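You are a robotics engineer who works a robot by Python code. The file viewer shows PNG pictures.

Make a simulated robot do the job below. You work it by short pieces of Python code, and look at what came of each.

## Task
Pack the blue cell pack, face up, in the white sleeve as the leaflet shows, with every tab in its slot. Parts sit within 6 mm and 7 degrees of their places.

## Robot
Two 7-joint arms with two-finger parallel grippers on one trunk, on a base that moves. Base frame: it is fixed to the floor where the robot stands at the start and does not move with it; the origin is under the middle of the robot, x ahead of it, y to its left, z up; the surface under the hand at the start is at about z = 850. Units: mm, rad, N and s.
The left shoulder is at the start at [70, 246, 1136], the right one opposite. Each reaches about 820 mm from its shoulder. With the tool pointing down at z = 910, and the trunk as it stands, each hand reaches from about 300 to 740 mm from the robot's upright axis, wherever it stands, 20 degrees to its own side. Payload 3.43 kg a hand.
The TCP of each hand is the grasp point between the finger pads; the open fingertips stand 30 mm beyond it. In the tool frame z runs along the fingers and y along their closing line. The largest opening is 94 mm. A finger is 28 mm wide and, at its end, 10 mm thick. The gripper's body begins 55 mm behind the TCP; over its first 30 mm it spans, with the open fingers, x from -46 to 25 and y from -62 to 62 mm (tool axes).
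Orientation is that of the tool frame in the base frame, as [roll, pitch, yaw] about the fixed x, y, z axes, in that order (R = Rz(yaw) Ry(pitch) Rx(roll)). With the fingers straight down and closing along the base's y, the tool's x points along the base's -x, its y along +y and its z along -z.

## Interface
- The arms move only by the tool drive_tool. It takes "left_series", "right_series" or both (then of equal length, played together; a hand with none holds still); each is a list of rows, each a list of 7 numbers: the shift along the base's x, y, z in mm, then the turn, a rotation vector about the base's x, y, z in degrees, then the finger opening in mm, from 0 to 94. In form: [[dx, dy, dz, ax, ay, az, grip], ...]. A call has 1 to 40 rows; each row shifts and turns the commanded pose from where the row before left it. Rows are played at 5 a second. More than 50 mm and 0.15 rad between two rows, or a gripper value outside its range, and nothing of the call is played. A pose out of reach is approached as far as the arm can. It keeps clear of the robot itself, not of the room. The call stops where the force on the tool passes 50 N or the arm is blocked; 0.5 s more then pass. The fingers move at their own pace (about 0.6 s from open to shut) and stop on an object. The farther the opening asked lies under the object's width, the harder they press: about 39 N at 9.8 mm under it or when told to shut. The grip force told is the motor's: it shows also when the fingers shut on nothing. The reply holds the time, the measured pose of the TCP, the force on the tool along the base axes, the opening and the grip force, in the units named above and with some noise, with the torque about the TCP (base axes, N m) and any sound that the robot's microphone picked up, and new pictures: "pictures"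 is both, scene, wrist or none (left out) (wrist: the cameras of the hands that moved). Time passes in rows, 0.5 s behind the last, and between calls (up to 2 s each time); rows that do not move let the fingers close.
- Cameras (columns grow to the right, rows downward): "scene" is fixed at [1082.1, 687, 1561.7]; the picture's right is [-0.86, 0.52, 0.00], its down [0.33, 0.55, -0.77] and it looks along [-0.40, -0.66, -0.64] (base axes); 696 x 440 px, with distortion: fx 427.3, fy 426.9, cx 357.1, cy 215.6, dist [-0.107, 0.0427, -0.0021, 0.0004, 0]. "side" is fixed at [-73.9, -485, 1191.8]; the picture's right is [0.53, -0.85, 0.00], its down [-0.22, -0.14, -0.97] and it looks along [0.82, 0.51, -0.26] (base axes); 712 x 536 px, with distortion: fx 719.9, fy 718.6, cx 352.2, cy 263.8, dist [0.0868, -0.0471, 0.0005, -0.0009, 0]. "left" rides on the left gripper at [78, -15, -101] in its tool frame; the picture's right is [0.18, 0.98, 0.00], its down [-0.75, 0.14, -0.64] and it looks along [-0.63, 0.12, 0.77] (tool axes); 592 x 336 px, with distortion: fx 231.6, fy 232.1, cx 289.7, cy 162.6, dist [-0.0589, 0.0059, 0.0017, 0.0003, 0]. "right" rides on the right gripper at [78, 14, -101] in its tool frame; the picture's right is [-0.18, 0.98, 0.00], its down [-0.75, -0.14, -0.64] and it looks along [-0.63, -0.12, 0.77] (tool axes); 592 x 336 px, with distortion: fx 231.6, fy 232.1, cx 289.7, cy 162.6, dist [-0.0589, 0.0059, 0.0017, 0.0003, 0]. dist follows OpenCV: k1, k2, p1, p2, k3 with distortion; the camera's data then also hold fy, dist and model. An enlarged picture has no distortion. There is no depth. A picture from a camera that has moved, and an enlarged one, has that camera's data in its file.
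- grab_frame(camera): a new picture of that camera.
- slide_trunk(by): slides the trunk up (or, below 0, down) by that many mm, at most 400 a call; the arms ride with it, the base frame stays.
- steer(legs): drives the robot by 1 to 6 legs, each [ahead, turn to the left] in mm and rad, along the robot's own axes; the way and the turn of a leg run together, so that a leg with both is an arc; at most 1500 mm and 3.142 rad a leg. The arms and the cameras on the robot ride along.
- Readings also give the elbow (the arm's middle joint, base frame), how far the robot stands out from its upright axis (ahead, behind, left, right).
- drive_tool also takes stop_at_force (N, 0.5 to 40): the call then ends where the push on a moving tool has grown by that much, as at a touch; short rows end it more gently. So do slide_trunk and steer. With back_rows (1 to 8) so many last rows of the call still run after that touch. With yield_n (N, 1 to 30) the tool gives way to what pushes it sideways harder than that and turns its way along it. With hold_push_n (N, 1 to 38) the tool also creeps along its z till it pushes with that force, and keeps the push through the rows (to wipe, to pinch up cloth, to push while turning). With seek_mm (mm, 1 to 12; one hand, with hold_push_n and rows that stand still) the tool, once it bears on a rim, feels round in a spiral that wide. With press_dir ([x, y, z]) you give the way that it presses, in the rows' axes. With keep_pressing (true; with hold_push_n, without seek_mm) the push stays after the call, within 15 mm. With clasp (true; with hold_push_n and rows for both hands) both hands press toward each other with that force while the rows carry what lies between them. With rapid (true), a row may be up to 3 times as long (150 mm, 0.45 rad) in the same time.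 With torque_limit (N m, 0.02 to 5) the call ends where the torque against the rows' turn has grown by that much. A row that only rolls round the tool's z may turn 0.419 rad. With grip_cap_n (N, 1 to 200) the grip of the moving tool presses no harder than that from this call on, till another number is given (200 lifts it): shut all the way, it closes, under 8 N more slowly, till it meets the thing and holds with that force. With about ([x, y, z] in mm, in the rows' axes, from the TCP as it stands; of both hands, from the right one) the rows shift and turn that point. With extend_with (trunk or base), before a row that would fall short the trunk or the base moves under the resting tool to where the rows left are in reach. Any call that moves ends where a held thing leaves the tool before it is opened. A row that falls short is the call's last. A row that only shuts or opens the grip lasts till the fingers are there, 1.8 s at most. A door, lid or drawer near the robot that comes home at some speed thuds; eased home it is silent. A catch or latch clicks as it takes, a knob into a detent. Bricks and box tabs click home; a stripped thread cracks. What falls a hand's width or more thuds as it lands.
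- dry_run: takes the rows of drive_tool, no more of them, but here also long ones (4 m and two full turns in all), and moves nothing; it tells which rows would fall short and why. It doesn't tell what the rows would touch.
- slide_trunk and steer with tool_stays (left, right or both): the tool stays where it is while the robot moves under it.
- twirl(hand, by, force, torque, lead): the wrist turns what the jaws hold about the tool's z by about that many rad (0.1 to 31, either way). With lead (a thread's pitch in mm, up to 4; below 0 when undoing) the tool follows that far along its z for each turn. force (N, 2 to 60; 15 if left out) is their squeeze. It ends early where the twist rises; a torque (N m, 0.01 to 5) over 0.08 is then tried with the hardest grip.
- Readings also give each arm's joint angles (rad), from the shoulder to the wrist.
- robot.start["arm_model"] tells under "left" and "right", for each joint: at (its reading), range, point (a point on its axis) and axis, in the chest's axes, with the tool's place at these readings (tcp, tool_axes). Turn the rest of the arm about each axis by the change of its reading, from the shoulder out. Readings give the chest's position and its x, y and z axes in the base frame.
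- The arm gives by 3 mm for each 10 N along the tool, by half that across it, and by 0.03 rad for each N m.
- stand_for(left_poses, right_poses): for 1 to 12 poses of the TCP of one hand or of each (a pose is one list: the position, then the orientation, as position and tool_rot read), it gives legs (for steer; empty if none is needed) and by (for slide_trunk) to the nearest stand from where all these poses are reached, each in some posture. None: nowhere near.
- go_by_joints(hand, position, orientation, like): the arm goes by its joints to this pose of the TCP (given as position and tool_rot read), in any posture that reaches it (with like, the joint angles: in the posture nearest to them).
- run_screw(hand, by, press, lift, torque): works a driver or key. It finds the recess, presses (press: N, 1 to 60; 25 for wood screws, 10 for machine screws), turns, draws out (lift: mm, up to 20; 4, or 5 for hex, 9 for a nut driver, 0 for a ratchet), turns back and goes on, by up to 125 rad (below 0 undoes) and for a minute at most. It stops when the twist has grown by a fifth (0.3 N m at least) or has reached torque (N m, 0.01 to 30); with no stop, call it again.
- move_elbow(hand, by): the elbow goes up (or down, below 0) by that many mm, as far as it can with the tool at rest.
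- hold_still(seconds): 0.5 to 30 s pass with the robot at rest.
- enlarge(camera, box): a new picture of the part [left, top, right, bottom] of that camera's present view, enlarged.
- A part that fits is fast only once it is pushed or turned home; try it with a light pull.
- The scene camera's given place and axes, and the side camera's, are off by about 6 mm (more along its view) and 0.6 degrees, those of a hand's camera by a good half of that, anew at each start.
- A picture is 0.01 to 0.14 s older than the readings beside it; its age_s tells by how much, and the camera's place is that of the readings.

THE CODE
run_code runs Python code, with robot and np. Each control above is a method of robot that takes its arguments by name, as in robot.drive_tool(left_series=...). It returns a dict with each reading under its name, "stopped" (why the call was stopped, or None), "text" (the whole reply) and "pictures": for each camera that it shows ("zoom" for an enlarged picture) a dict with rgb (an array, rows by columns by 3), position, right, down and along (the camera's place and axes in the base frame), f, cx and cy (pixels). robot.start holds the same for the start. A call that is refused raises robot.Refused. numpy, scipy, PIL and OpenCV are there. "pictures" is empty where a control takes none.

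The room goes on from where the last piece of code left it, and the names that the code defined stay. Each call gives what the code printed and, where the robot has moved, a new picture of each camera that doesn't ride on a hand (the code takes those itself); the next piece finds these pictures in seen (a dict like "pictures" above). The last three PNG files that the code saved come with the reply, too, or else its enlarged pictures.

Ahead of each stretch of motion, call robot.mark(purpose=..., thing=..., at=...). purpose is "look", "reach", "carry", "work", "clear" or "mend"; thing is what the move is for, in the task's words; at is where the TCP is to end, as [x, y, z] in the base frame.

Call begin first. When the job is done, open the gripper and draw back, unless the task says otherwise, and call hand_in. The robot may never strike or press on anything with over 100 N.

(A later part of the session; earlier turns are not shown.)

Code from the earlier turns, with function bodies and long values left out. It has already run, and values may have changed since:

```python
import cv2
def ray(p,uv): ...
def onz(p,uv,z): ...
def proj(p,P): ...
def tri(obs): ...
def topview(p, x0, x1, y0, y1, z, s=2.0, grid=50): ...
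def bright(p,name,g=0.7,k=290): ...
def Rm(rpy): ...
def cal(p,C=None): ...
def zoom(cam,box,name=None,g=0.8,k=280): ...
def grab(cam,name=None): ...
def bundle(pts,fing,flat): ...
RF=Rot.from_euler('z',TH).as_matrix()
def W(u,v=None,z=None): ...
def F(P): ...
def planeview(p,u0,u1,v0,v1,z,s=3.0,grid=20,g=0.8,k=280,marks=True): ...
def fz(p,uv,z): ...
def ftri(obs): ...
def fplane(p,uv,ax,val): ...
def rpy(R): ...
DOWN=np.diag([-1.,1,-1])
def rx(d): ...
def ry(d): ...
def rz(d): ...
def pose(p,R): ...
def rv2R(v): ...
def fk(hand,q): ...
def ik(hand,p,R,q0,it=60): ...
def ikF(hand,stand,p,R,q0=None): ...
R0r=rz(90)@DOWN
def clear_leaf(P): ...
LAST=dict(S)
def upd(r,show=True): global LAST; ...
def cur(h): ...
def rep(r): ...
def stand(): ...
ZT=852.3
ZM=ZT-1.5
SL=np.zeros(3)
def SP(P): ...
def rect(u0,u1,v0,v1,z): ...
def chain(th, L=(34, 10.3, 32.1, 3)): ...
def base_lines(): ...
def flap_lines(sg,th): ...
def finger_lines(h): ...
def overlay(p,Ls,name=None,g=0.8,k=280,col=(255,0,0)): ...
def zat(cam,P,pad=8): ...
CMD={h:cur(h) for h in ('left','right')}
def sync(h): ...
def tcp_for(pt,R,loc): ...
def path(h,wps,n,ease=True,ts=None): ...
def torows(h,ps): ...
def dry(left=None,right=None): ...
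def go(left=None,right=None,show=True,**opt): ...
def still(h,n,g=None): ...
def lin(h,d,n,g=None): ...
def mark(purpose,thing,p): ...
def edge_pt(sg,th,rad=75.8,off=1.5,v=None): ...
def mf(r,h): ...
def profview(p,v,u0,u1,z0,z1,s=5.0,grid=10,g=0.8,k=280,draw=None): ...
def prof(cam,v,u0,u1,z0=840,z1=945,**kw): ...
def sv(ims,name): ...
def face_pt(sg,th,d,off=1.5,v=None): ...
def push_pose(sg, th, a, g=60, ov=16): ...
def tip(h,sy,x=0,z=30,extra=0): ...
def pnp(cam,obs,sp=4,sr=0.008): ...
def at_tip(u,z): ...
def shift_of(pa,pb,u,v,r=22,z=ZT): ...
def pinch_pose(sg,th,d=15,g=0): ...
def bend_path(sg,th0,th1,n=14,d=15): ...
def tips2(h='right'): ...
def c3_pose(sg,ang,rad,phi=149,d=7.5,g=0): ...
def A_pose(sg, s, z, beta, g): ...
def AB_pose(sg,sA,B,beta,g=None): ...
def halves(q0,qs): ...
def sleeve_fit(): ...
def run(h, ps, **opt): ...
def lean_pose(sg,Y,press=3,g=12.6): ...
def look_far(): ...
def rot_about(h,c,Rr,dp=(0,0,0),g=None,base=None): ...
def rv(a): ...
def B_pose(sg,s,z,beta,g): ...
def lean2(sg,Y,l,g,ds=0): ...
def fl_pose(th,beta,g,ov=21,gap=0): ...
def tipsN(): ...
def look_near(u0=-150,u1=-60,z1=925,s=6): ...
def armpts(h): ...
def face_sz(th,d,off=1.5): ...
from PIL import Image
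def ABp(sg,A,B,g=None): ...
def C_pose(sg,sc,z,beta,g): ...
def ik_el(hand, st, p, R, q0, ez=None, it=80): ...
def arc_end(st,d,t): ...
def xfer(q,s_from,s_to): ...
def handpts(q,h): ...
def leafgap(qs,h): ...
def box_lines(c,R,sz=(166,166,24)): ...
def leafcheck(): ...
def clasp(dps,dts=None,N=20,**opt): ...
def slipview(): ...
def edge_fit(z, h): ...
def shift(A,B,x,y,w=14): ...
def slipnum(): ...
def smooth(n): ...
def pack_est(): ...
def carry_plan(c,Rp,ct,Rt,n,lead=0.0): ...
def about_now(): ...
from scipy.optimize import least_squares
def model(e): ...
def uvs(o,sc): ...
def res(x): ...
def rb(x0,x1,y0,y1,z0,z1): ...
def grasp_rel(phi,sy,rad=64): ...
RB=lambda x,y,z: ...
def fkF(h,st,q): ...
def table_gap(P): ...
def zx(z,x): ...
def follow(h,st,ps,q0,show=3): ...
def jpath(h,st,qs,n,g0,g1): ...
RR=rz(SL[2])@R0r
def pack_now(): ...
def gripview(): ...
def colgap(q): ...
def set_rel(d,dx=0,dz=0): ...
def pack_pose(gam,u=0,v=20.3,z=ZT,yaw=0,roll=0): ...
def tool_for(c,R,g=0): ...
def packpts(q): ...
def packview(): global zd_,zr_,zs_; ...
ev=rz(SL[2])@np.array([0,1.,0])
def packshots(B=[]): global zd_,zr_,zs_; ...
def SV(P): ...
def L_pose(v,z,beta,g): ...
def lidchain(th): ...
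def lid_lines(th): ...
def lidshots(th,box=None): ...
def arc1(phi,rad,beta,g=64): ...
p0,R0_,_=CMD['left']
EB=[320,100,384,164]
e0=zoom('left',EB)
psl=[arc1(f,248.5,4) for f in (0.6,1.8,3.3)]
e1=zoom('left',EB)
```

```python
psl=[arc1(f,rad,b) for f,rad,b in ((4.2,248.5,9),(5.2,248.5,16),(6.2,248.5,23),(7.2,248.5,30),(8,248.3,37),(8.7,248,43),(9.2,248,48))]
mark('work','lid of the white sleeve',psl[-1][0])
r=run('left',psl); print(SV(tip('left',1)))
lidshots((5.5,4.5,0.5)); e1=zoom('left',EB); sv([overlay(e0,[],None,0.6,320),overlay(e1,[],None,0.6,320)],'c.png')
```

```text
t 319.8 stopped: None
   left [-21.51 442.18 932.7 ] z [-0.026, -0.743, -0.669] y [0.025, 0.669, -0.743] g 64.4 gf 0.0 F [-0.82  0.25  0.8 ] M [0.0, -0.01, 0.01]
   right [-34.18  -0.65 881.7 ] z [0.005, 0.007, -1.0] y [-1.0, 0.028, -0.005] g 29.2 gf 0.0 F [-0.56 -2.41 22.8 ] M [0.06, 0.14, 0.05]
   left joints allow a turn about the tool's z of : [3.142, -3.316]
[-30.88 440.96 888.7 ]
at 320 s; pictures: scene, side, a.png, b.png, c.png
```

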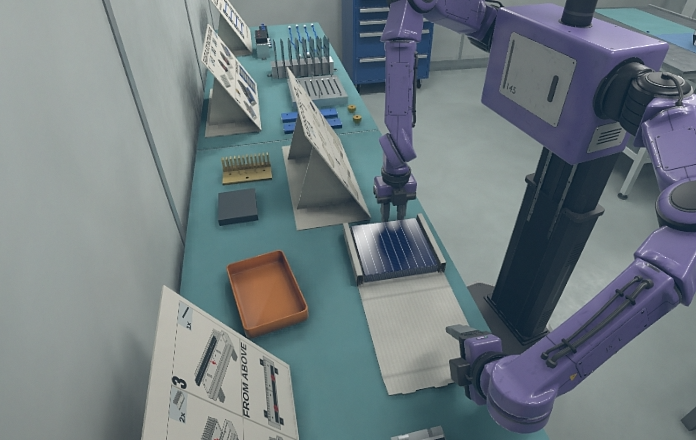

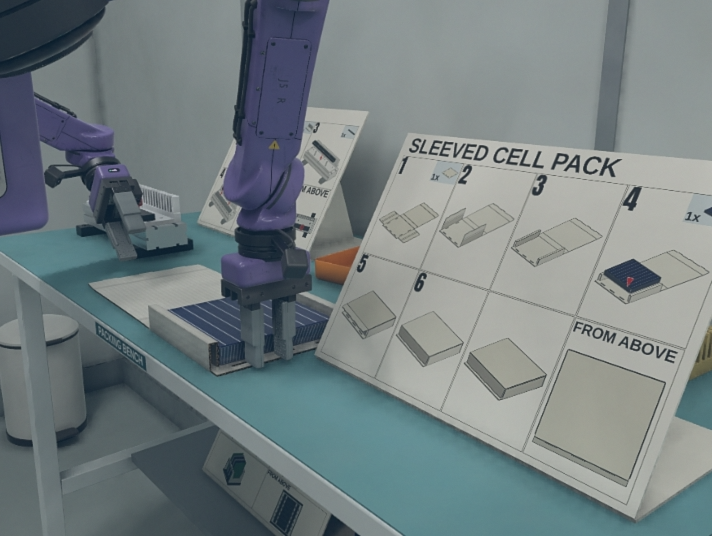

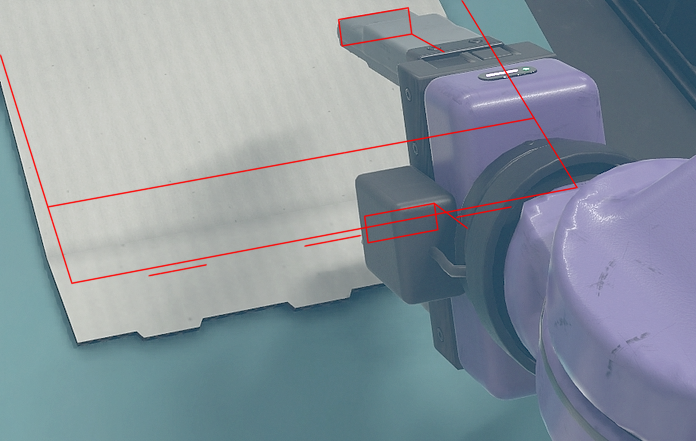

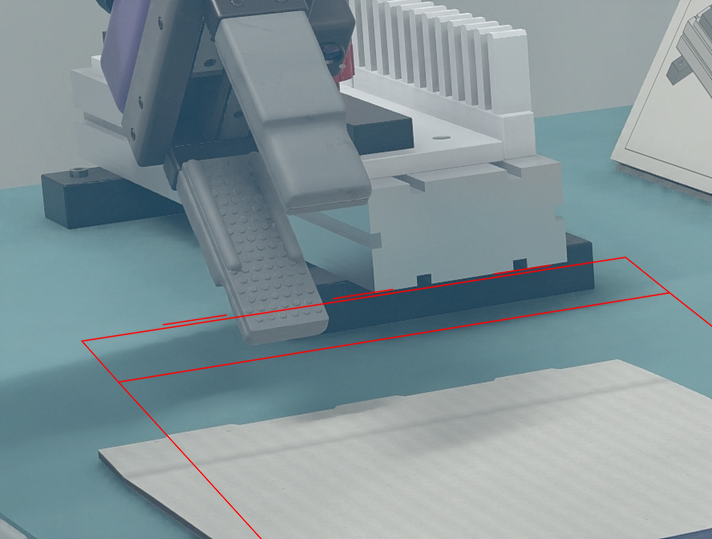

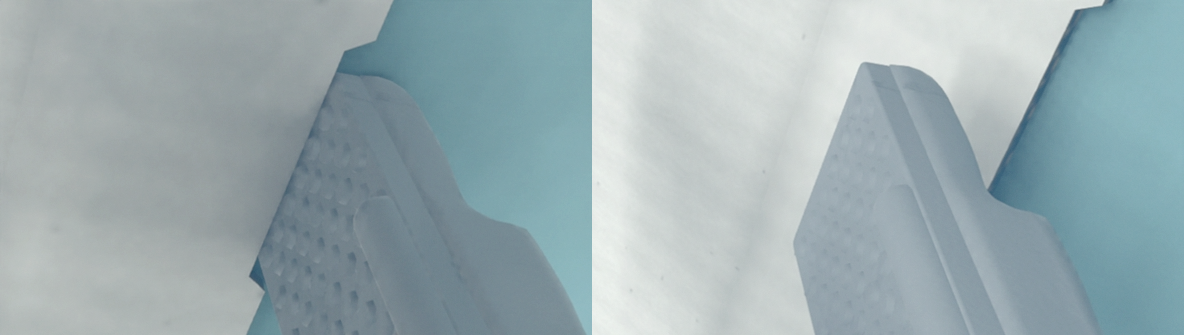

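```python
def LU(u,v,z,beta,g=64,yaw=0):
    R=rz(SL[2]+yaw)@rx(-beta)@DOWN
    return (tcp_for(SP([u,v,ZM+z]),R,[0,g/2,30]),R,g)
psl=path('left',[LU(50,425,32,25),LU(118,406,14,7),LU(120,405,2,6)],10)+[LU(119,405,-0.3,6)]
psr=path('right',[(CMD['right'][0]+[0,-2,35],RR,30),(np.array([-65,-120,965.]),rz(7)@R0r,30)],11)
print(leafgap(psr,'right'))
ss=smooth(10)[1:]
psl+=[LU(119-60*s,405+12*s,-0.3,6,64,9*s) for s in ss]; psr+=[psr[-1]]*10
mark('work','white sleeve',psl[-1][0])
r=go(left=psl,right=psr); print(SV(tip('left',1)))
zt=zoom('scene',[315,200,535,410]); Image.fromarray(overlay(zt,lid_lines((0,0,0)),None,0.7,300)).resize((1392,880),Image.BICUBIC).save('a.png')
```

```text
[23, 26, 32, 37, 45, 53, 61, 69, 75, 80, 83]
t 325.2 stopped: None
   left [ 76.23 386.68 883.2 ] z [0.017, -0.106, -0.994] y [-0.115, 0.988, -0.107] g 63.9 gf 0.0 F [ 7.34 -1.11  5.6 ] M [0.2, -0.21, -0.25]
   right [ -65.58 -118.54  966.  ] z [0.002, 0.003, -1.0] y [-0.992, -0.123, -0.003] g 29.7 gf 0.0 F [-0.28 -0.1   0.9 ] M [0.01, 0.01, 0.01]
   left joints allow a turn about the tool's z of : [3.665, -3.142]
   right joints allow a turn about the tool's z of : [3.316, -3.142]
   err left [ 5.13  0.62 -0.48] [-0.13 -0.3  -0.44]
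   err right [-0.58  1.46  1.  ] [ 0.19 -0.13  0.09]
[ 64.51 417.71 849.94]
at 325 s; pictures: scene, side, a.png
```

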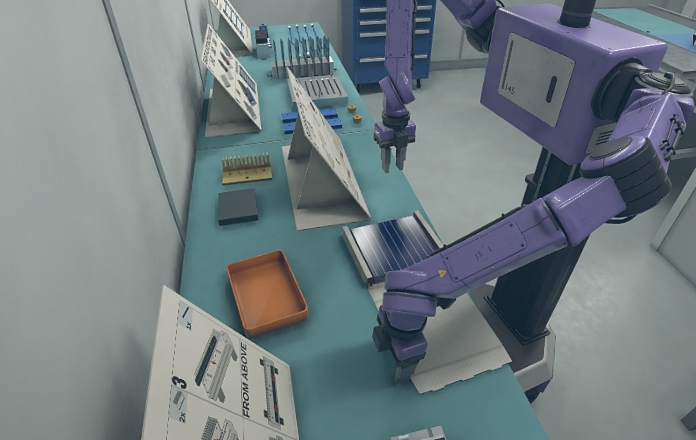

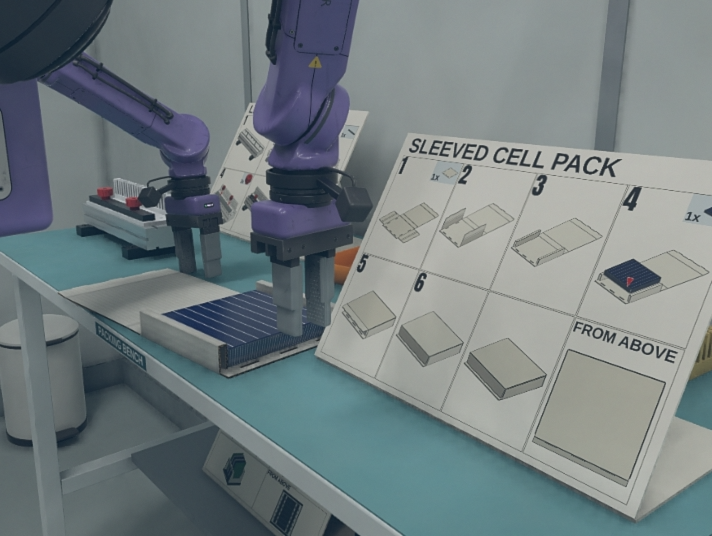

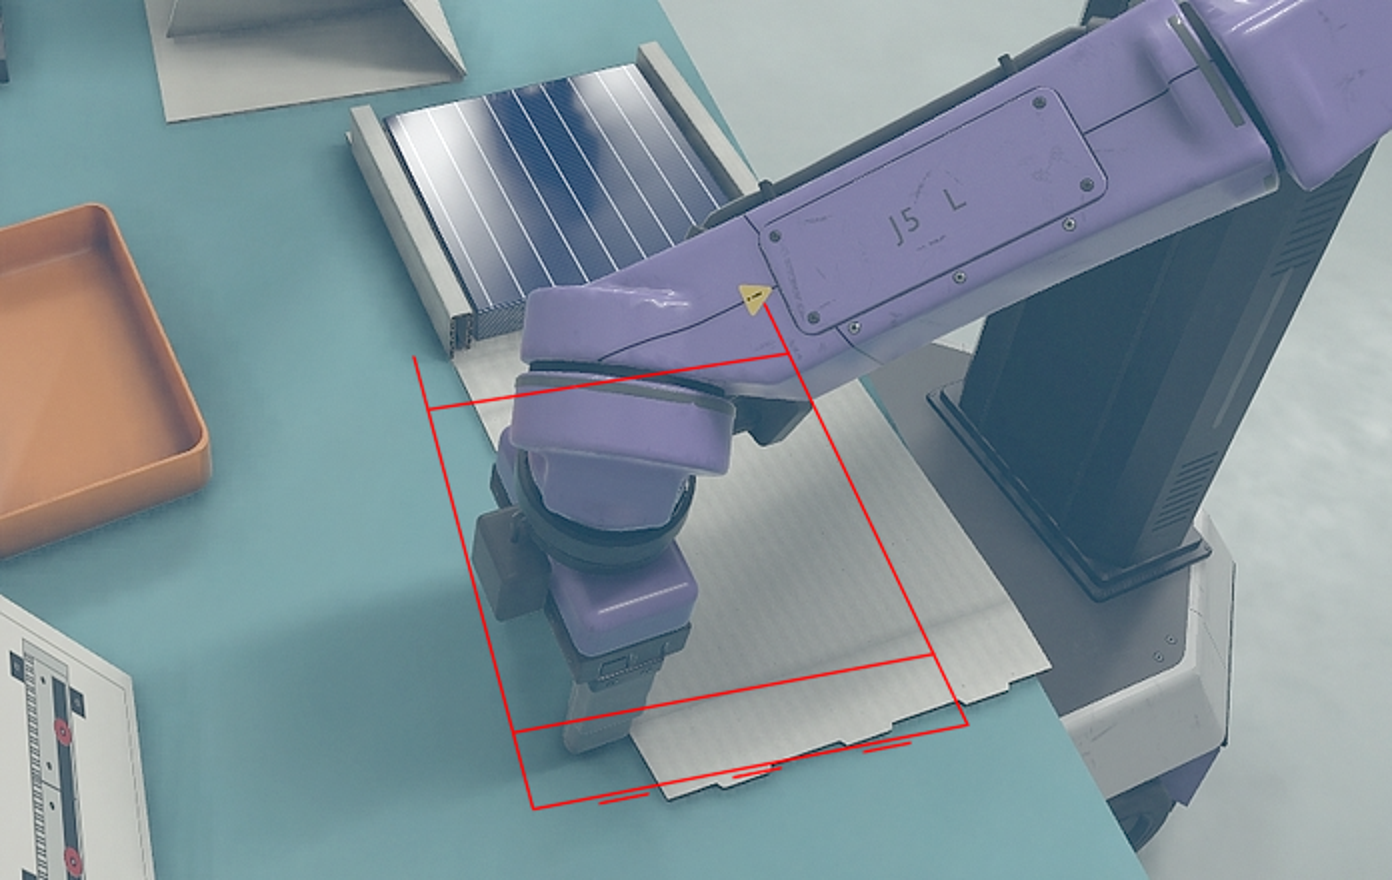

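```python
print(fz(zt,np.array([1053,668])/2,ZT),fz(zt,np.array([1040,684])/2,849.4),fz(zt,np.array([1150,878])/2,849.4))
psl=[LU(59-10*s,417+2*s,-0.3,6,64,9+1.3*s) for s in (0.35,0.75,1)]+[LU(56,420,3,7,64,10),LU(56,422,16,10,64,10)]
mark('work','white sleeve',psl[2][0])
r=go(left=psl)
zt=zoom('scene',[400,330,530,412]); Image.fromarray(overlay(zt,[],None,0.7,300)).resize((1392,880),Image.BICUBIC).save('a.png')
zd=zoom('side',[200,300,340,405]); im=overlay(zd,[],None,0.7,300); Image.fromarray(im).resize((im.shape[1]*2,im.shape[0]*2),Image.BICUBIC).save('b.png'); print(zt['rgb'].shape,zd['rgb'].shape)
```

```text
[-140.38  437.49  852.3 ] [-132.14  441.98  849.4 ] [-132.35  532.12  849.4 ]
t 327.5 stopped: None
   left [ 67.67 393.29 901.7 ] z [0.021, -0.175, -0.984] y [-0.141, 0.974, -0.177] g 64.4 gf 0.1 F [-0.13  0.38 -0.4 ] M [-0.02, -0.02, 0.01]
   right [ -68.05 -119.06  966.1 ] z [0.002, 0.003, -1.0] y [-0.992, -0.123, -0.003] g 29.7 gf 0.2 F [ 0.51 -0.25 -0.2 ] M [-0.03, 0.01, -0.05]
   left joints allow a turn about the tool's z of : [3.665, -3.142]
   err left [-0.76 -0.29 -0.2 ] [-0.21  0.2   0.11]
(441, 696, 3) (539, 712, 3)
at 328 s; pictures: scene, side, a.png, b.png
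```

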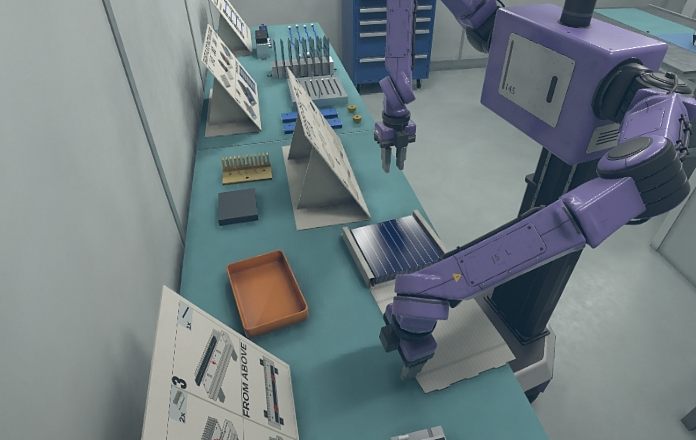

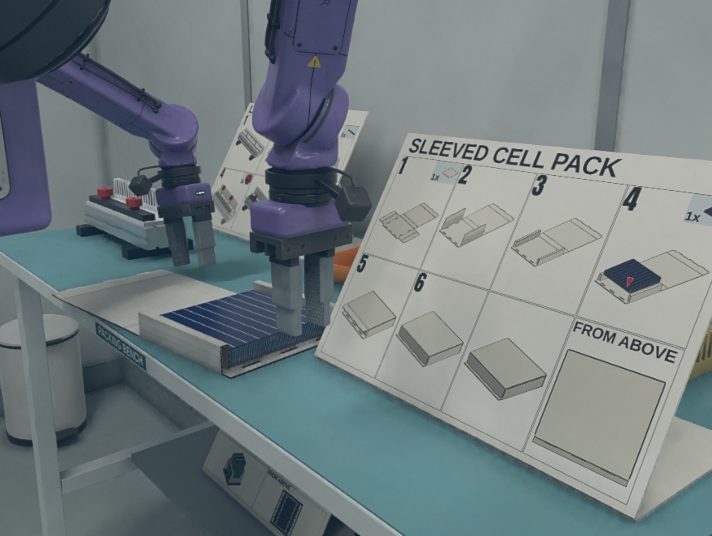

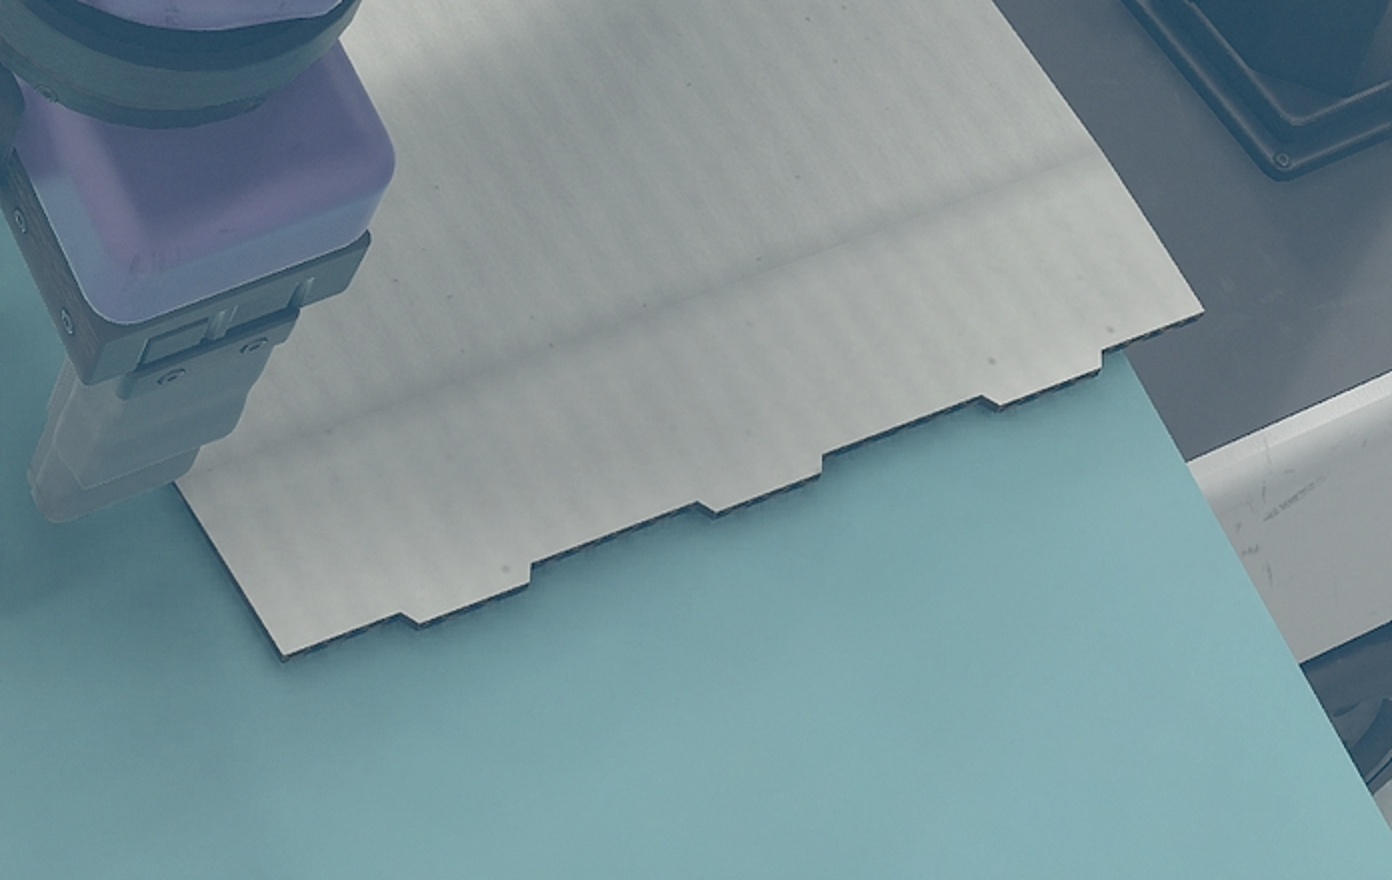

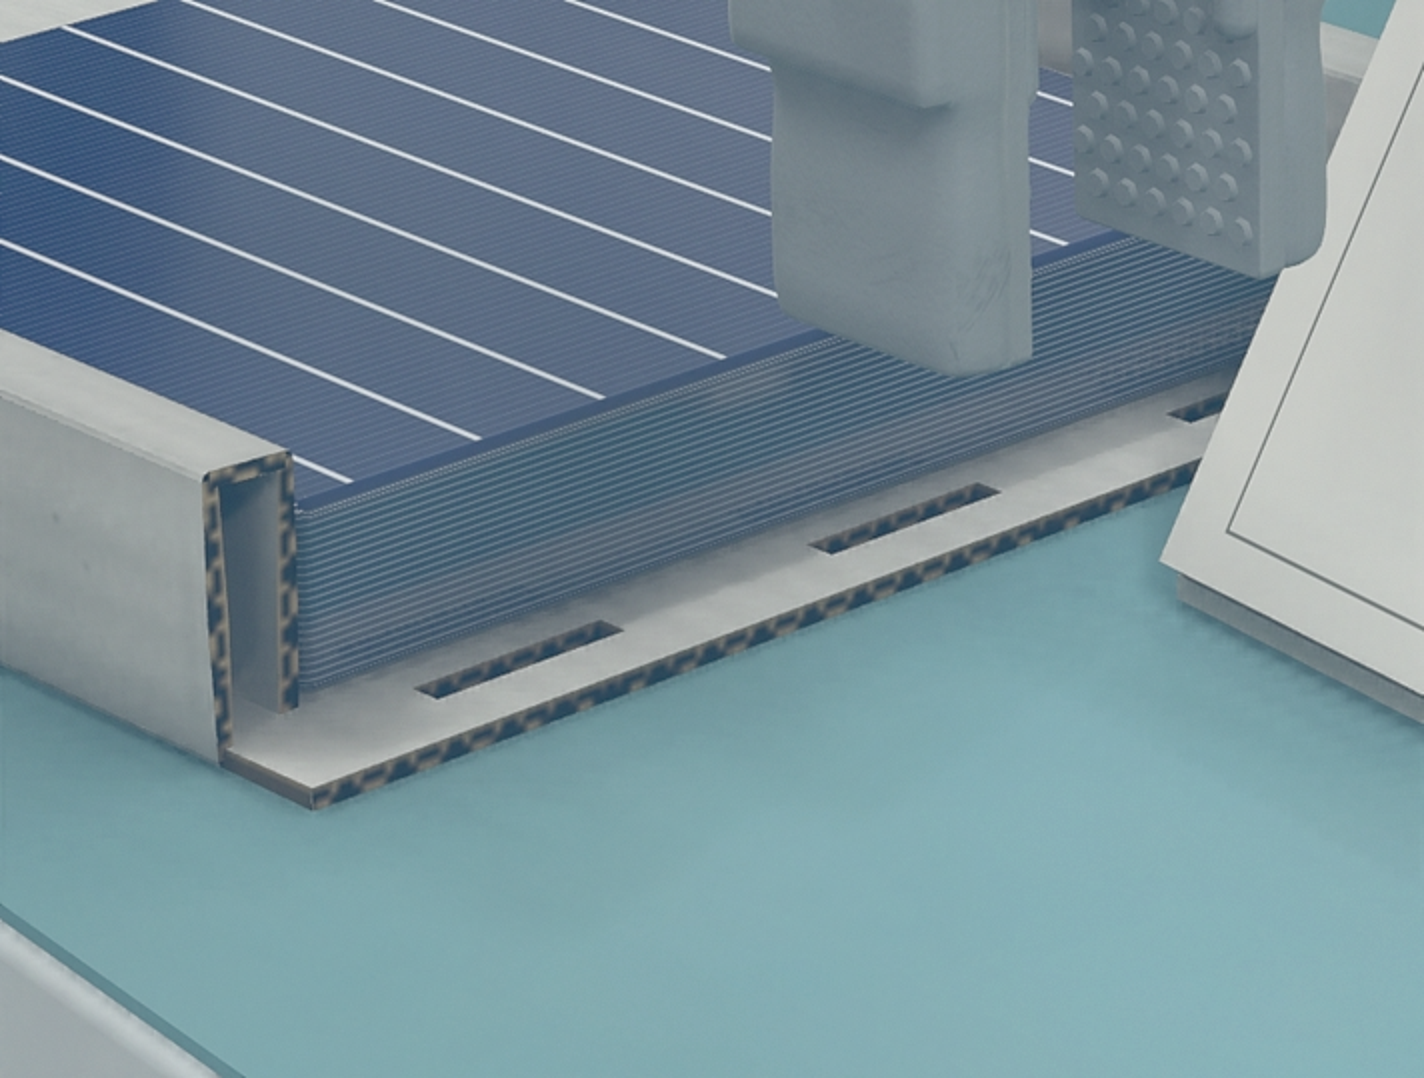

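```python
def fit_SL(pairs):
    A=np.array([p[0] for p in pairs],float); B=np.array([p[1][:2] for p in pairs])
    f=lambda x:(A@rz(x[2])[:2,:2].T+x[:2]-B).ravel()
    s=least_squares(f,np.array(SL,float)); print('SL',s.x,'res',s.fun); return s.x
h2=lambda uv:(np.array(uv,float)+0.5)/2-0.5
pairs=[((-96.3,451),fz(zt,h2((1204,310)),ZT)),((96.3,451),fz(zt,h2((285,655)),ZT)),((-99.3,0),fz(zd,h2((313,788)),ZT)),((-60,11.4),fz(zd,h2((519,659)),ZT)),((0,11.4),fz(zd,h2((905,518)),ZT))]
SL[:]=fit_SL(pairs); eu=rz(SL[2])@np.array([1.,0,0]); ev=rz(SL[2])@np.array([0,1.,0])
print('table edge in sleeve u at v=435, 470:',[(-132.2-SP([0,v,0])[0])/np.cos(np.radians(SL[2])) for v in (435,470)])
packshots(box_lines(*pack_pose(0)))
```

```text
SL [ 2.57 -1.31  7.23] res [-0.23  0.54  0.18  0.66 -0.24 -0.11  0.2  -0.55  0.08 -0.54]
table edge in sleeve u at v=435, 470: [np.float64(-80.6663795905152), np.float64(-76.22654952418401)]
at 328 s; pictures: b.png, c.png, a.png
```

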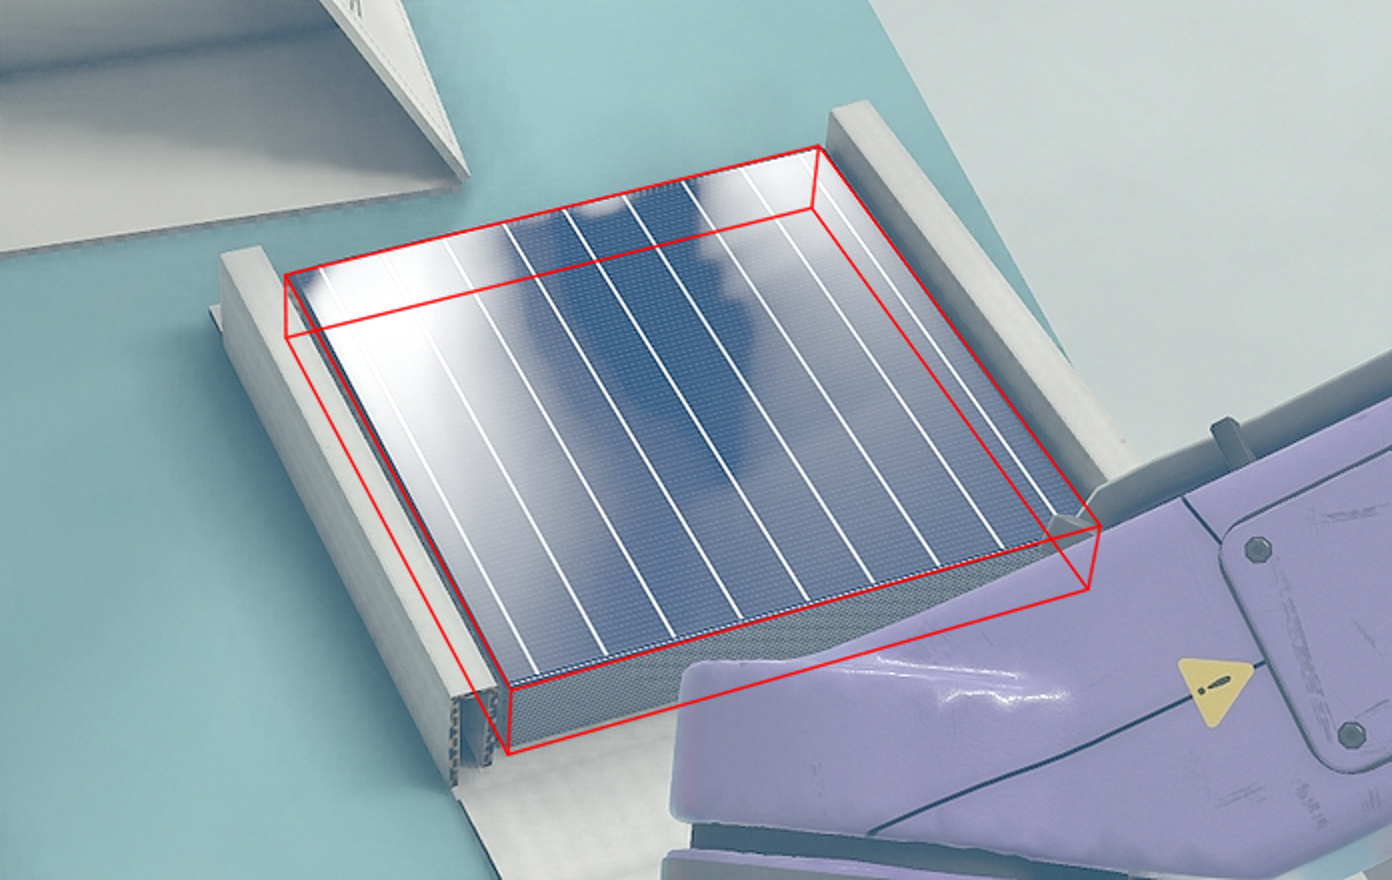

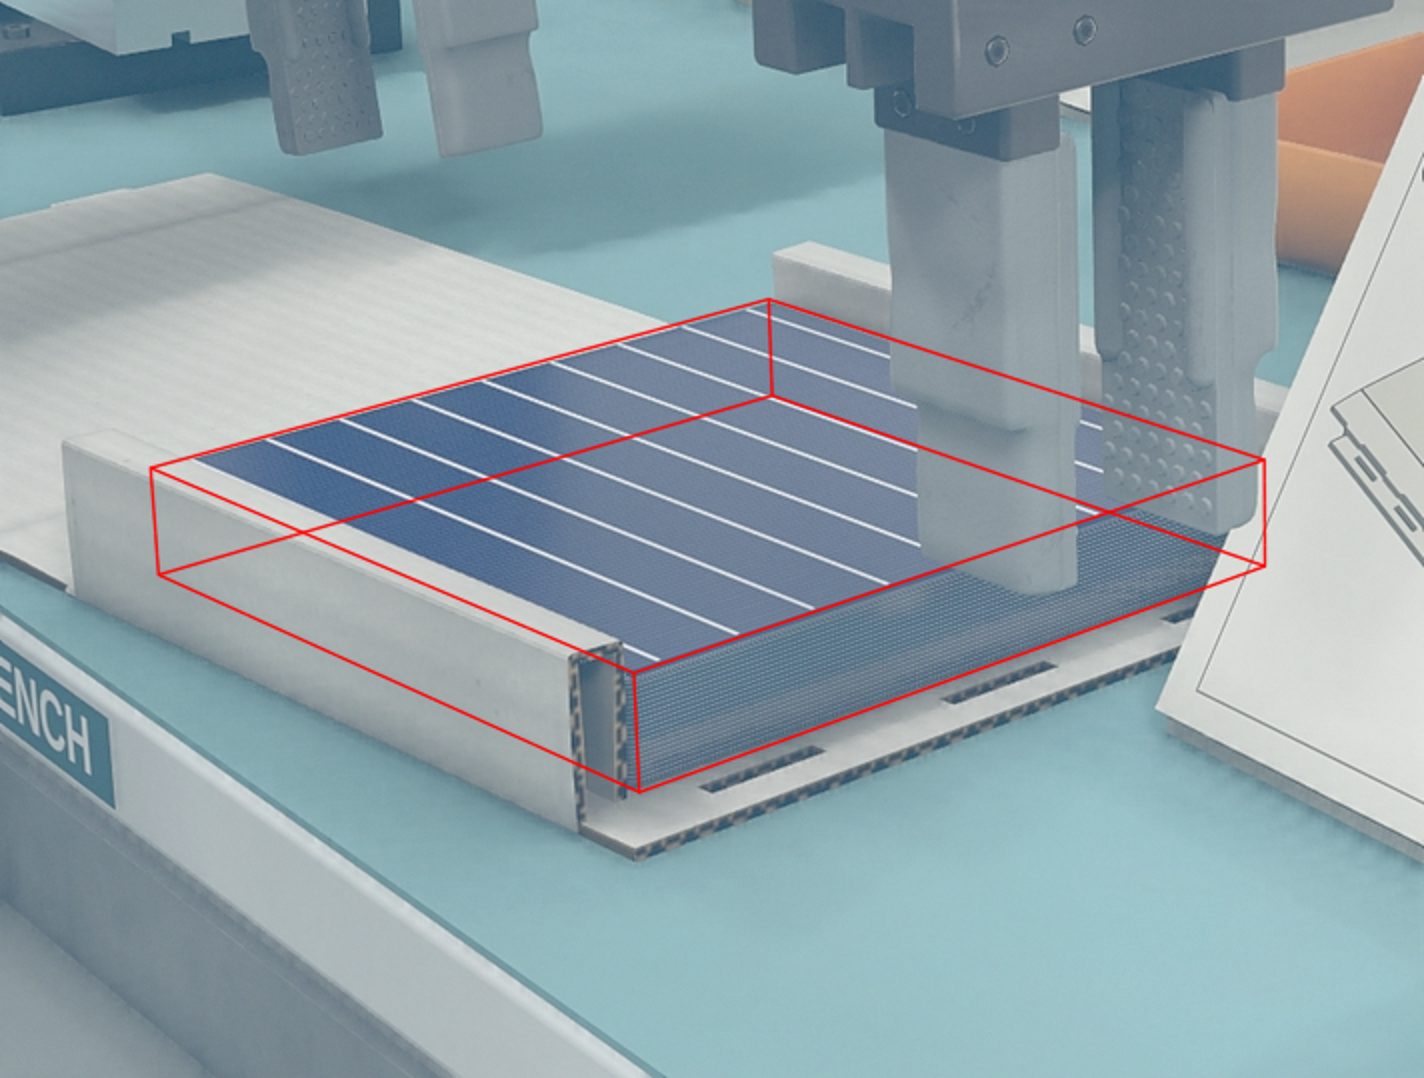

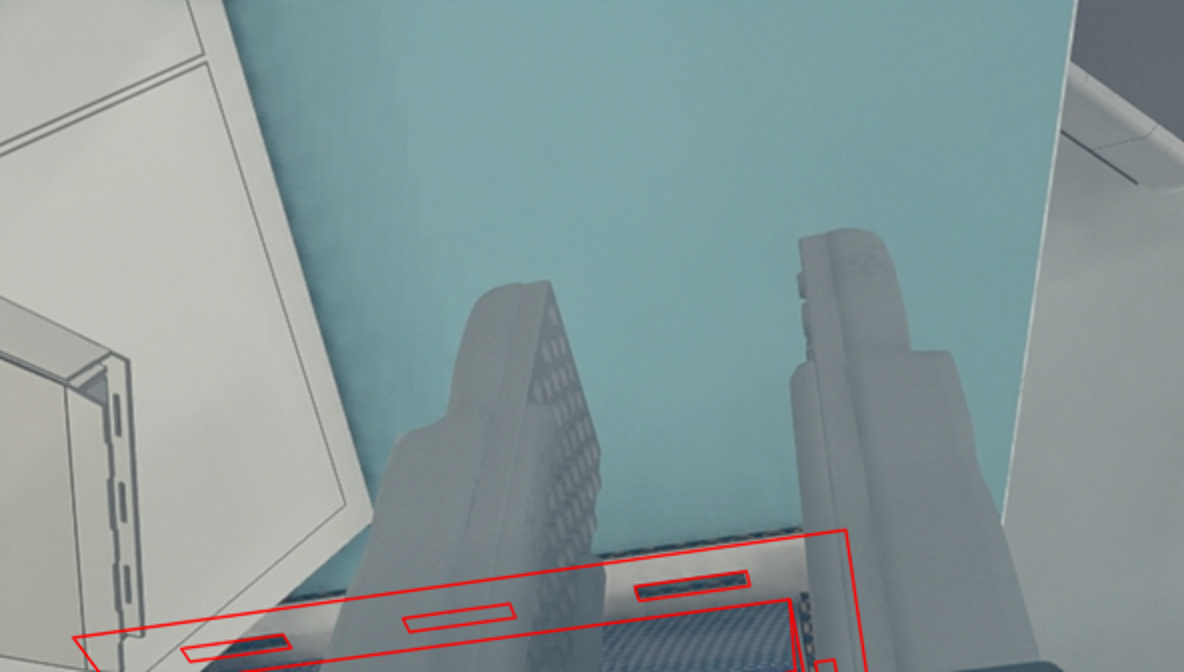

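```python
def under(phi,rad,beta,u,ins=17,g=70):
    f=np.radians(phi); b=np.radians(beta)
    return LU(u,195+rad*np.cos(f)+1.5*np.sin(f)-ins*np.sin(b),rad*np.sin(f)-1.5*np.cos(f)-ins*np.cos(b),beta,g)
psl=path('left',[LU(0,455,32,28,68),LU(-93,474,20,44,70),LU(-99.5,467,9,45,70)],11)+[LU(-99.5,467-26*s,9-26*s,45,70) for s in (0.3,0.65,0.9,1)]
ps2=[under(f,256-f*0.1,45,-99+min(f,10)*0.7) for f in (0,1.5,4,7,10)]
t=robot.dry_run(left_series=torows('left',psl+ps2+[under(30,253,45,-92),under(50,250,45,-92),under(70,245,45,-60),under(100,240,40,-30)]))['text']; print(t); assert 'every row' in t
mark('reach','lid of the white sleeve',psl[-1][0])
r=go(left=psl); print(SV(tip('left',1)))
if np.linalg.norm(r['left_ft_force'])<3:
    mark('work','lid of the white sleeve',ps2[-1][0])
    r=run('left',ps2); print(SV(tip('left',1)))
lidshots((5.5,5,0.5),1)
```

```text
every row is in reach
t 330.9 stopped: None
   left [-152.42  420.76  878.5 ] z [0.086, -0.701, -0.708] y [-0.091, 0.702, -0.707] g 70.2 gf 0.0 F [ 0.35 -0.41 -0.7 ] M [0.0, 0.02, -0.02]
   right [ -68.08 -118.96  966.  ] z [0.002, 0.003, -1.0] y [-0.992, -0.125, -0.003] g 29.7 gf 0.1 F [ 0.   -0.32 -0.2 ] M [-0.05, 0.03, 0.03]
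   left joints allow a turn about the tool's z of : [2.793, -3.84]
   err left [-1.23  0.6  -1.26] [ 0.02  0.18 -0.05]
[-100.78  441.86  832.47]
t 332.3 stopped: None
   left [-144.24  414.96  926.3 ] z [0.087, -0.699, -0.71] y [-0.092, 0.704, -0.704] g 70.4 gf 1.1 F [-0.22  0.66 -0.7 ] M [0.03, 0.03, 0.01]
   right [ -68.36 -118.74  966.1 ] z [0.002, 0.003, -1.0] y [-0.992, -0.123, -0.003] g 29.7 gf 0.0 F [ 0.   -0.32  0.8 ] M [0.02, 0.02, -0.01]
   left joints allow a turn about the tool's z of : [2.967, -2.967]
[-93.4  435.29 880.21]
at 332 s; pictures: scene, side, a.png, b.png, c.png
```

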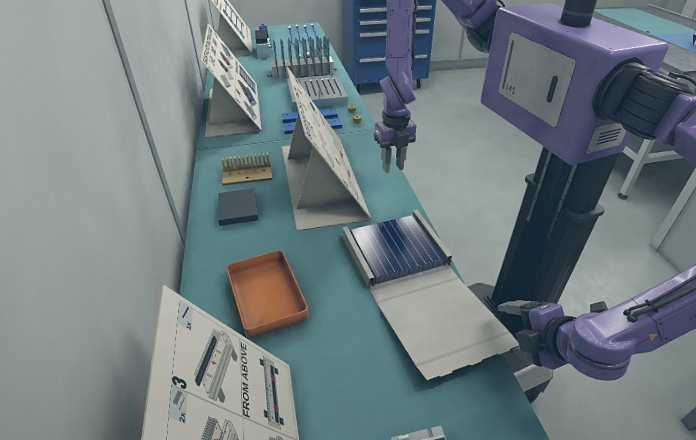

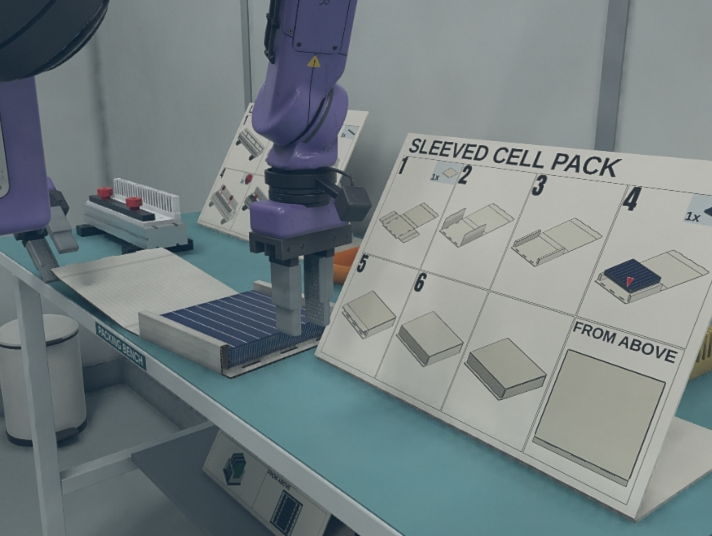

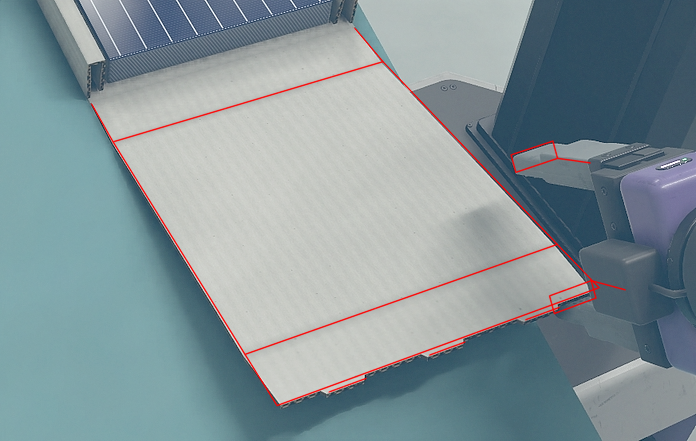

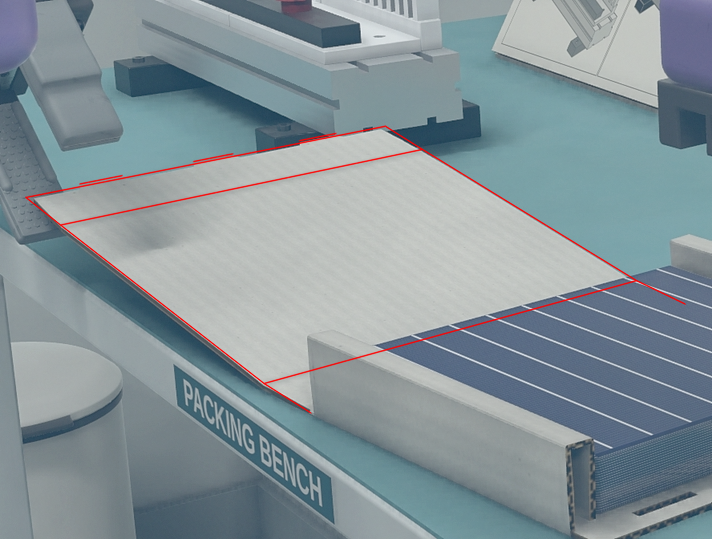

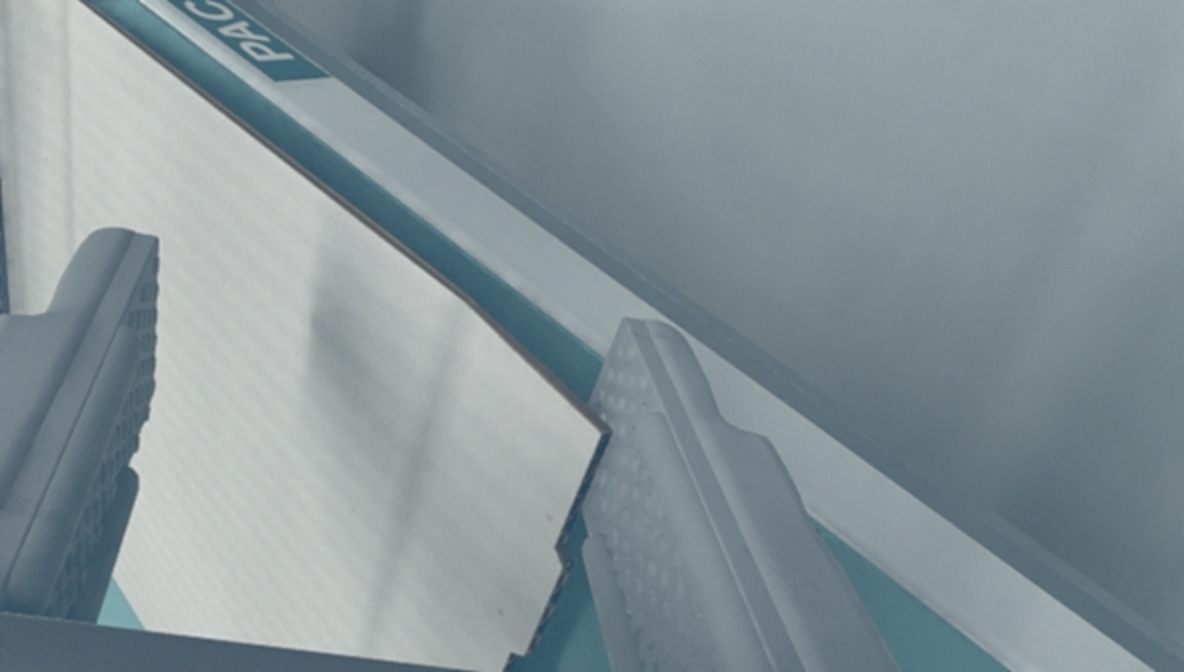

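```python
def polar1(phi,rad,beta,u,g=70): f=np.radians(phi); return LU(u,195+rad*np.cos(f),rad*np.sin(f),beta,g)
ph=7+(82-7)*smooth(18)[1:]
psl=[polar1(f,np.interp(f,[7,25,45,60,82],[242,237,232,222,203]),45,np.interp(f,[7,48,82],[-92,-92,-45]),np.interp(f,[7,82],[70,80])) for f in ph]
t=robot.dry_run(left_series=torows('left',psl))['text']; print(t); assert 'every row' in t
mark('work','lid of the white sleeve',psl[-1][0])
r=run('left',psl); print(SV(tip('left',1)),LAST['left_joint angles'])
def sideprof(cam,u,v0,v1,z0,z1,s=4.0,grid=10,draw=None,lines=None):
    p=cal(zat(cam,SP([[u,v,z] for v in (v0,v1) for z in (z0,z1)]),3)); Wd=int((v1-v0)*s); H=int((z1-z0)*s)
    vv,zz=np.meshgrid(v1-np.arange(Wd)/s,z1-np.arange(H)/s)
    uv=proj(p,W(SP(np.stack([np.full(vv.size,u),vv.ravel(),zz.ravel()],1)))).astype(np.float32)
    im=cv2.remap(p['rgb'],uv[:,0].reshape(H,Wd),uv[:,1].reshape(H,Wd),cv2.INTER_CUBIC); im=np.ascontiguousarray(np.clip((im/255.)**0.7*300,0,255).astype(np.uint8))
    px=lambda v,z:(int((v1-v)*s),int((z1-z)*s))
    for z in range(int(np.ceil(z0/grid)*grid),int(z1),grid):
        for v in range(int(np.ceil(v0/grid)*grid),int(v1),grid): cv2.drawMarker(im,px(v,z),(255,0,0),cv2.MARKER_CROSS,3,1)
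        cv2.putText(im,str(z),(2,px(0,z)[1]+4),0,0.35,(255,255,0),1)
    for v in range(int(np.ceil(v0/grid)*grid),int(v1),grid): cv2.putText(im,str(v),(px(v,0)[0]-10,12),0,0.35,(255,255,0),1)
    for v,z in (draw if draw is not None else []): cv2.circle(im,px(v,z),3,(0,255,0),1)
    return im
sv([sideprof('side',-99.3,130,290,840,1130,s=3,grid=20),sideprof('scene',99.3,130,290,840,1130,s=3,grid=20)],'a.png')
```

```text
every row is in reach
t 336.6 stopped: None
   left [ -69.58  209.02 1099.5 ] z [0.083, -0.702, -0.707] y [-0.095, 0.701, -0.707] g 79.4 gf 0.3 F [-0.13  1.01  1.3 ] M [0.06, 0.01, 0.01]
   right [ -68.14 -118.77  966.1 ] z [0.002, 0.003, -1.0] y [-0.992, -0.123, -0.003] g 29.7 gf 0.1 F [0.76 0.26 0.4 ] M [-0.02, -0.01, 0.0]
   left joints allow a turn about the tool's z of : [4.014, -3.491]
[ -45.55  224.59 1050.22] [1.957, 1.243, 1.105, 2.086, -0.529, -1.108, 0.798]
at 337 s; pictures: scene, side, a.png
```

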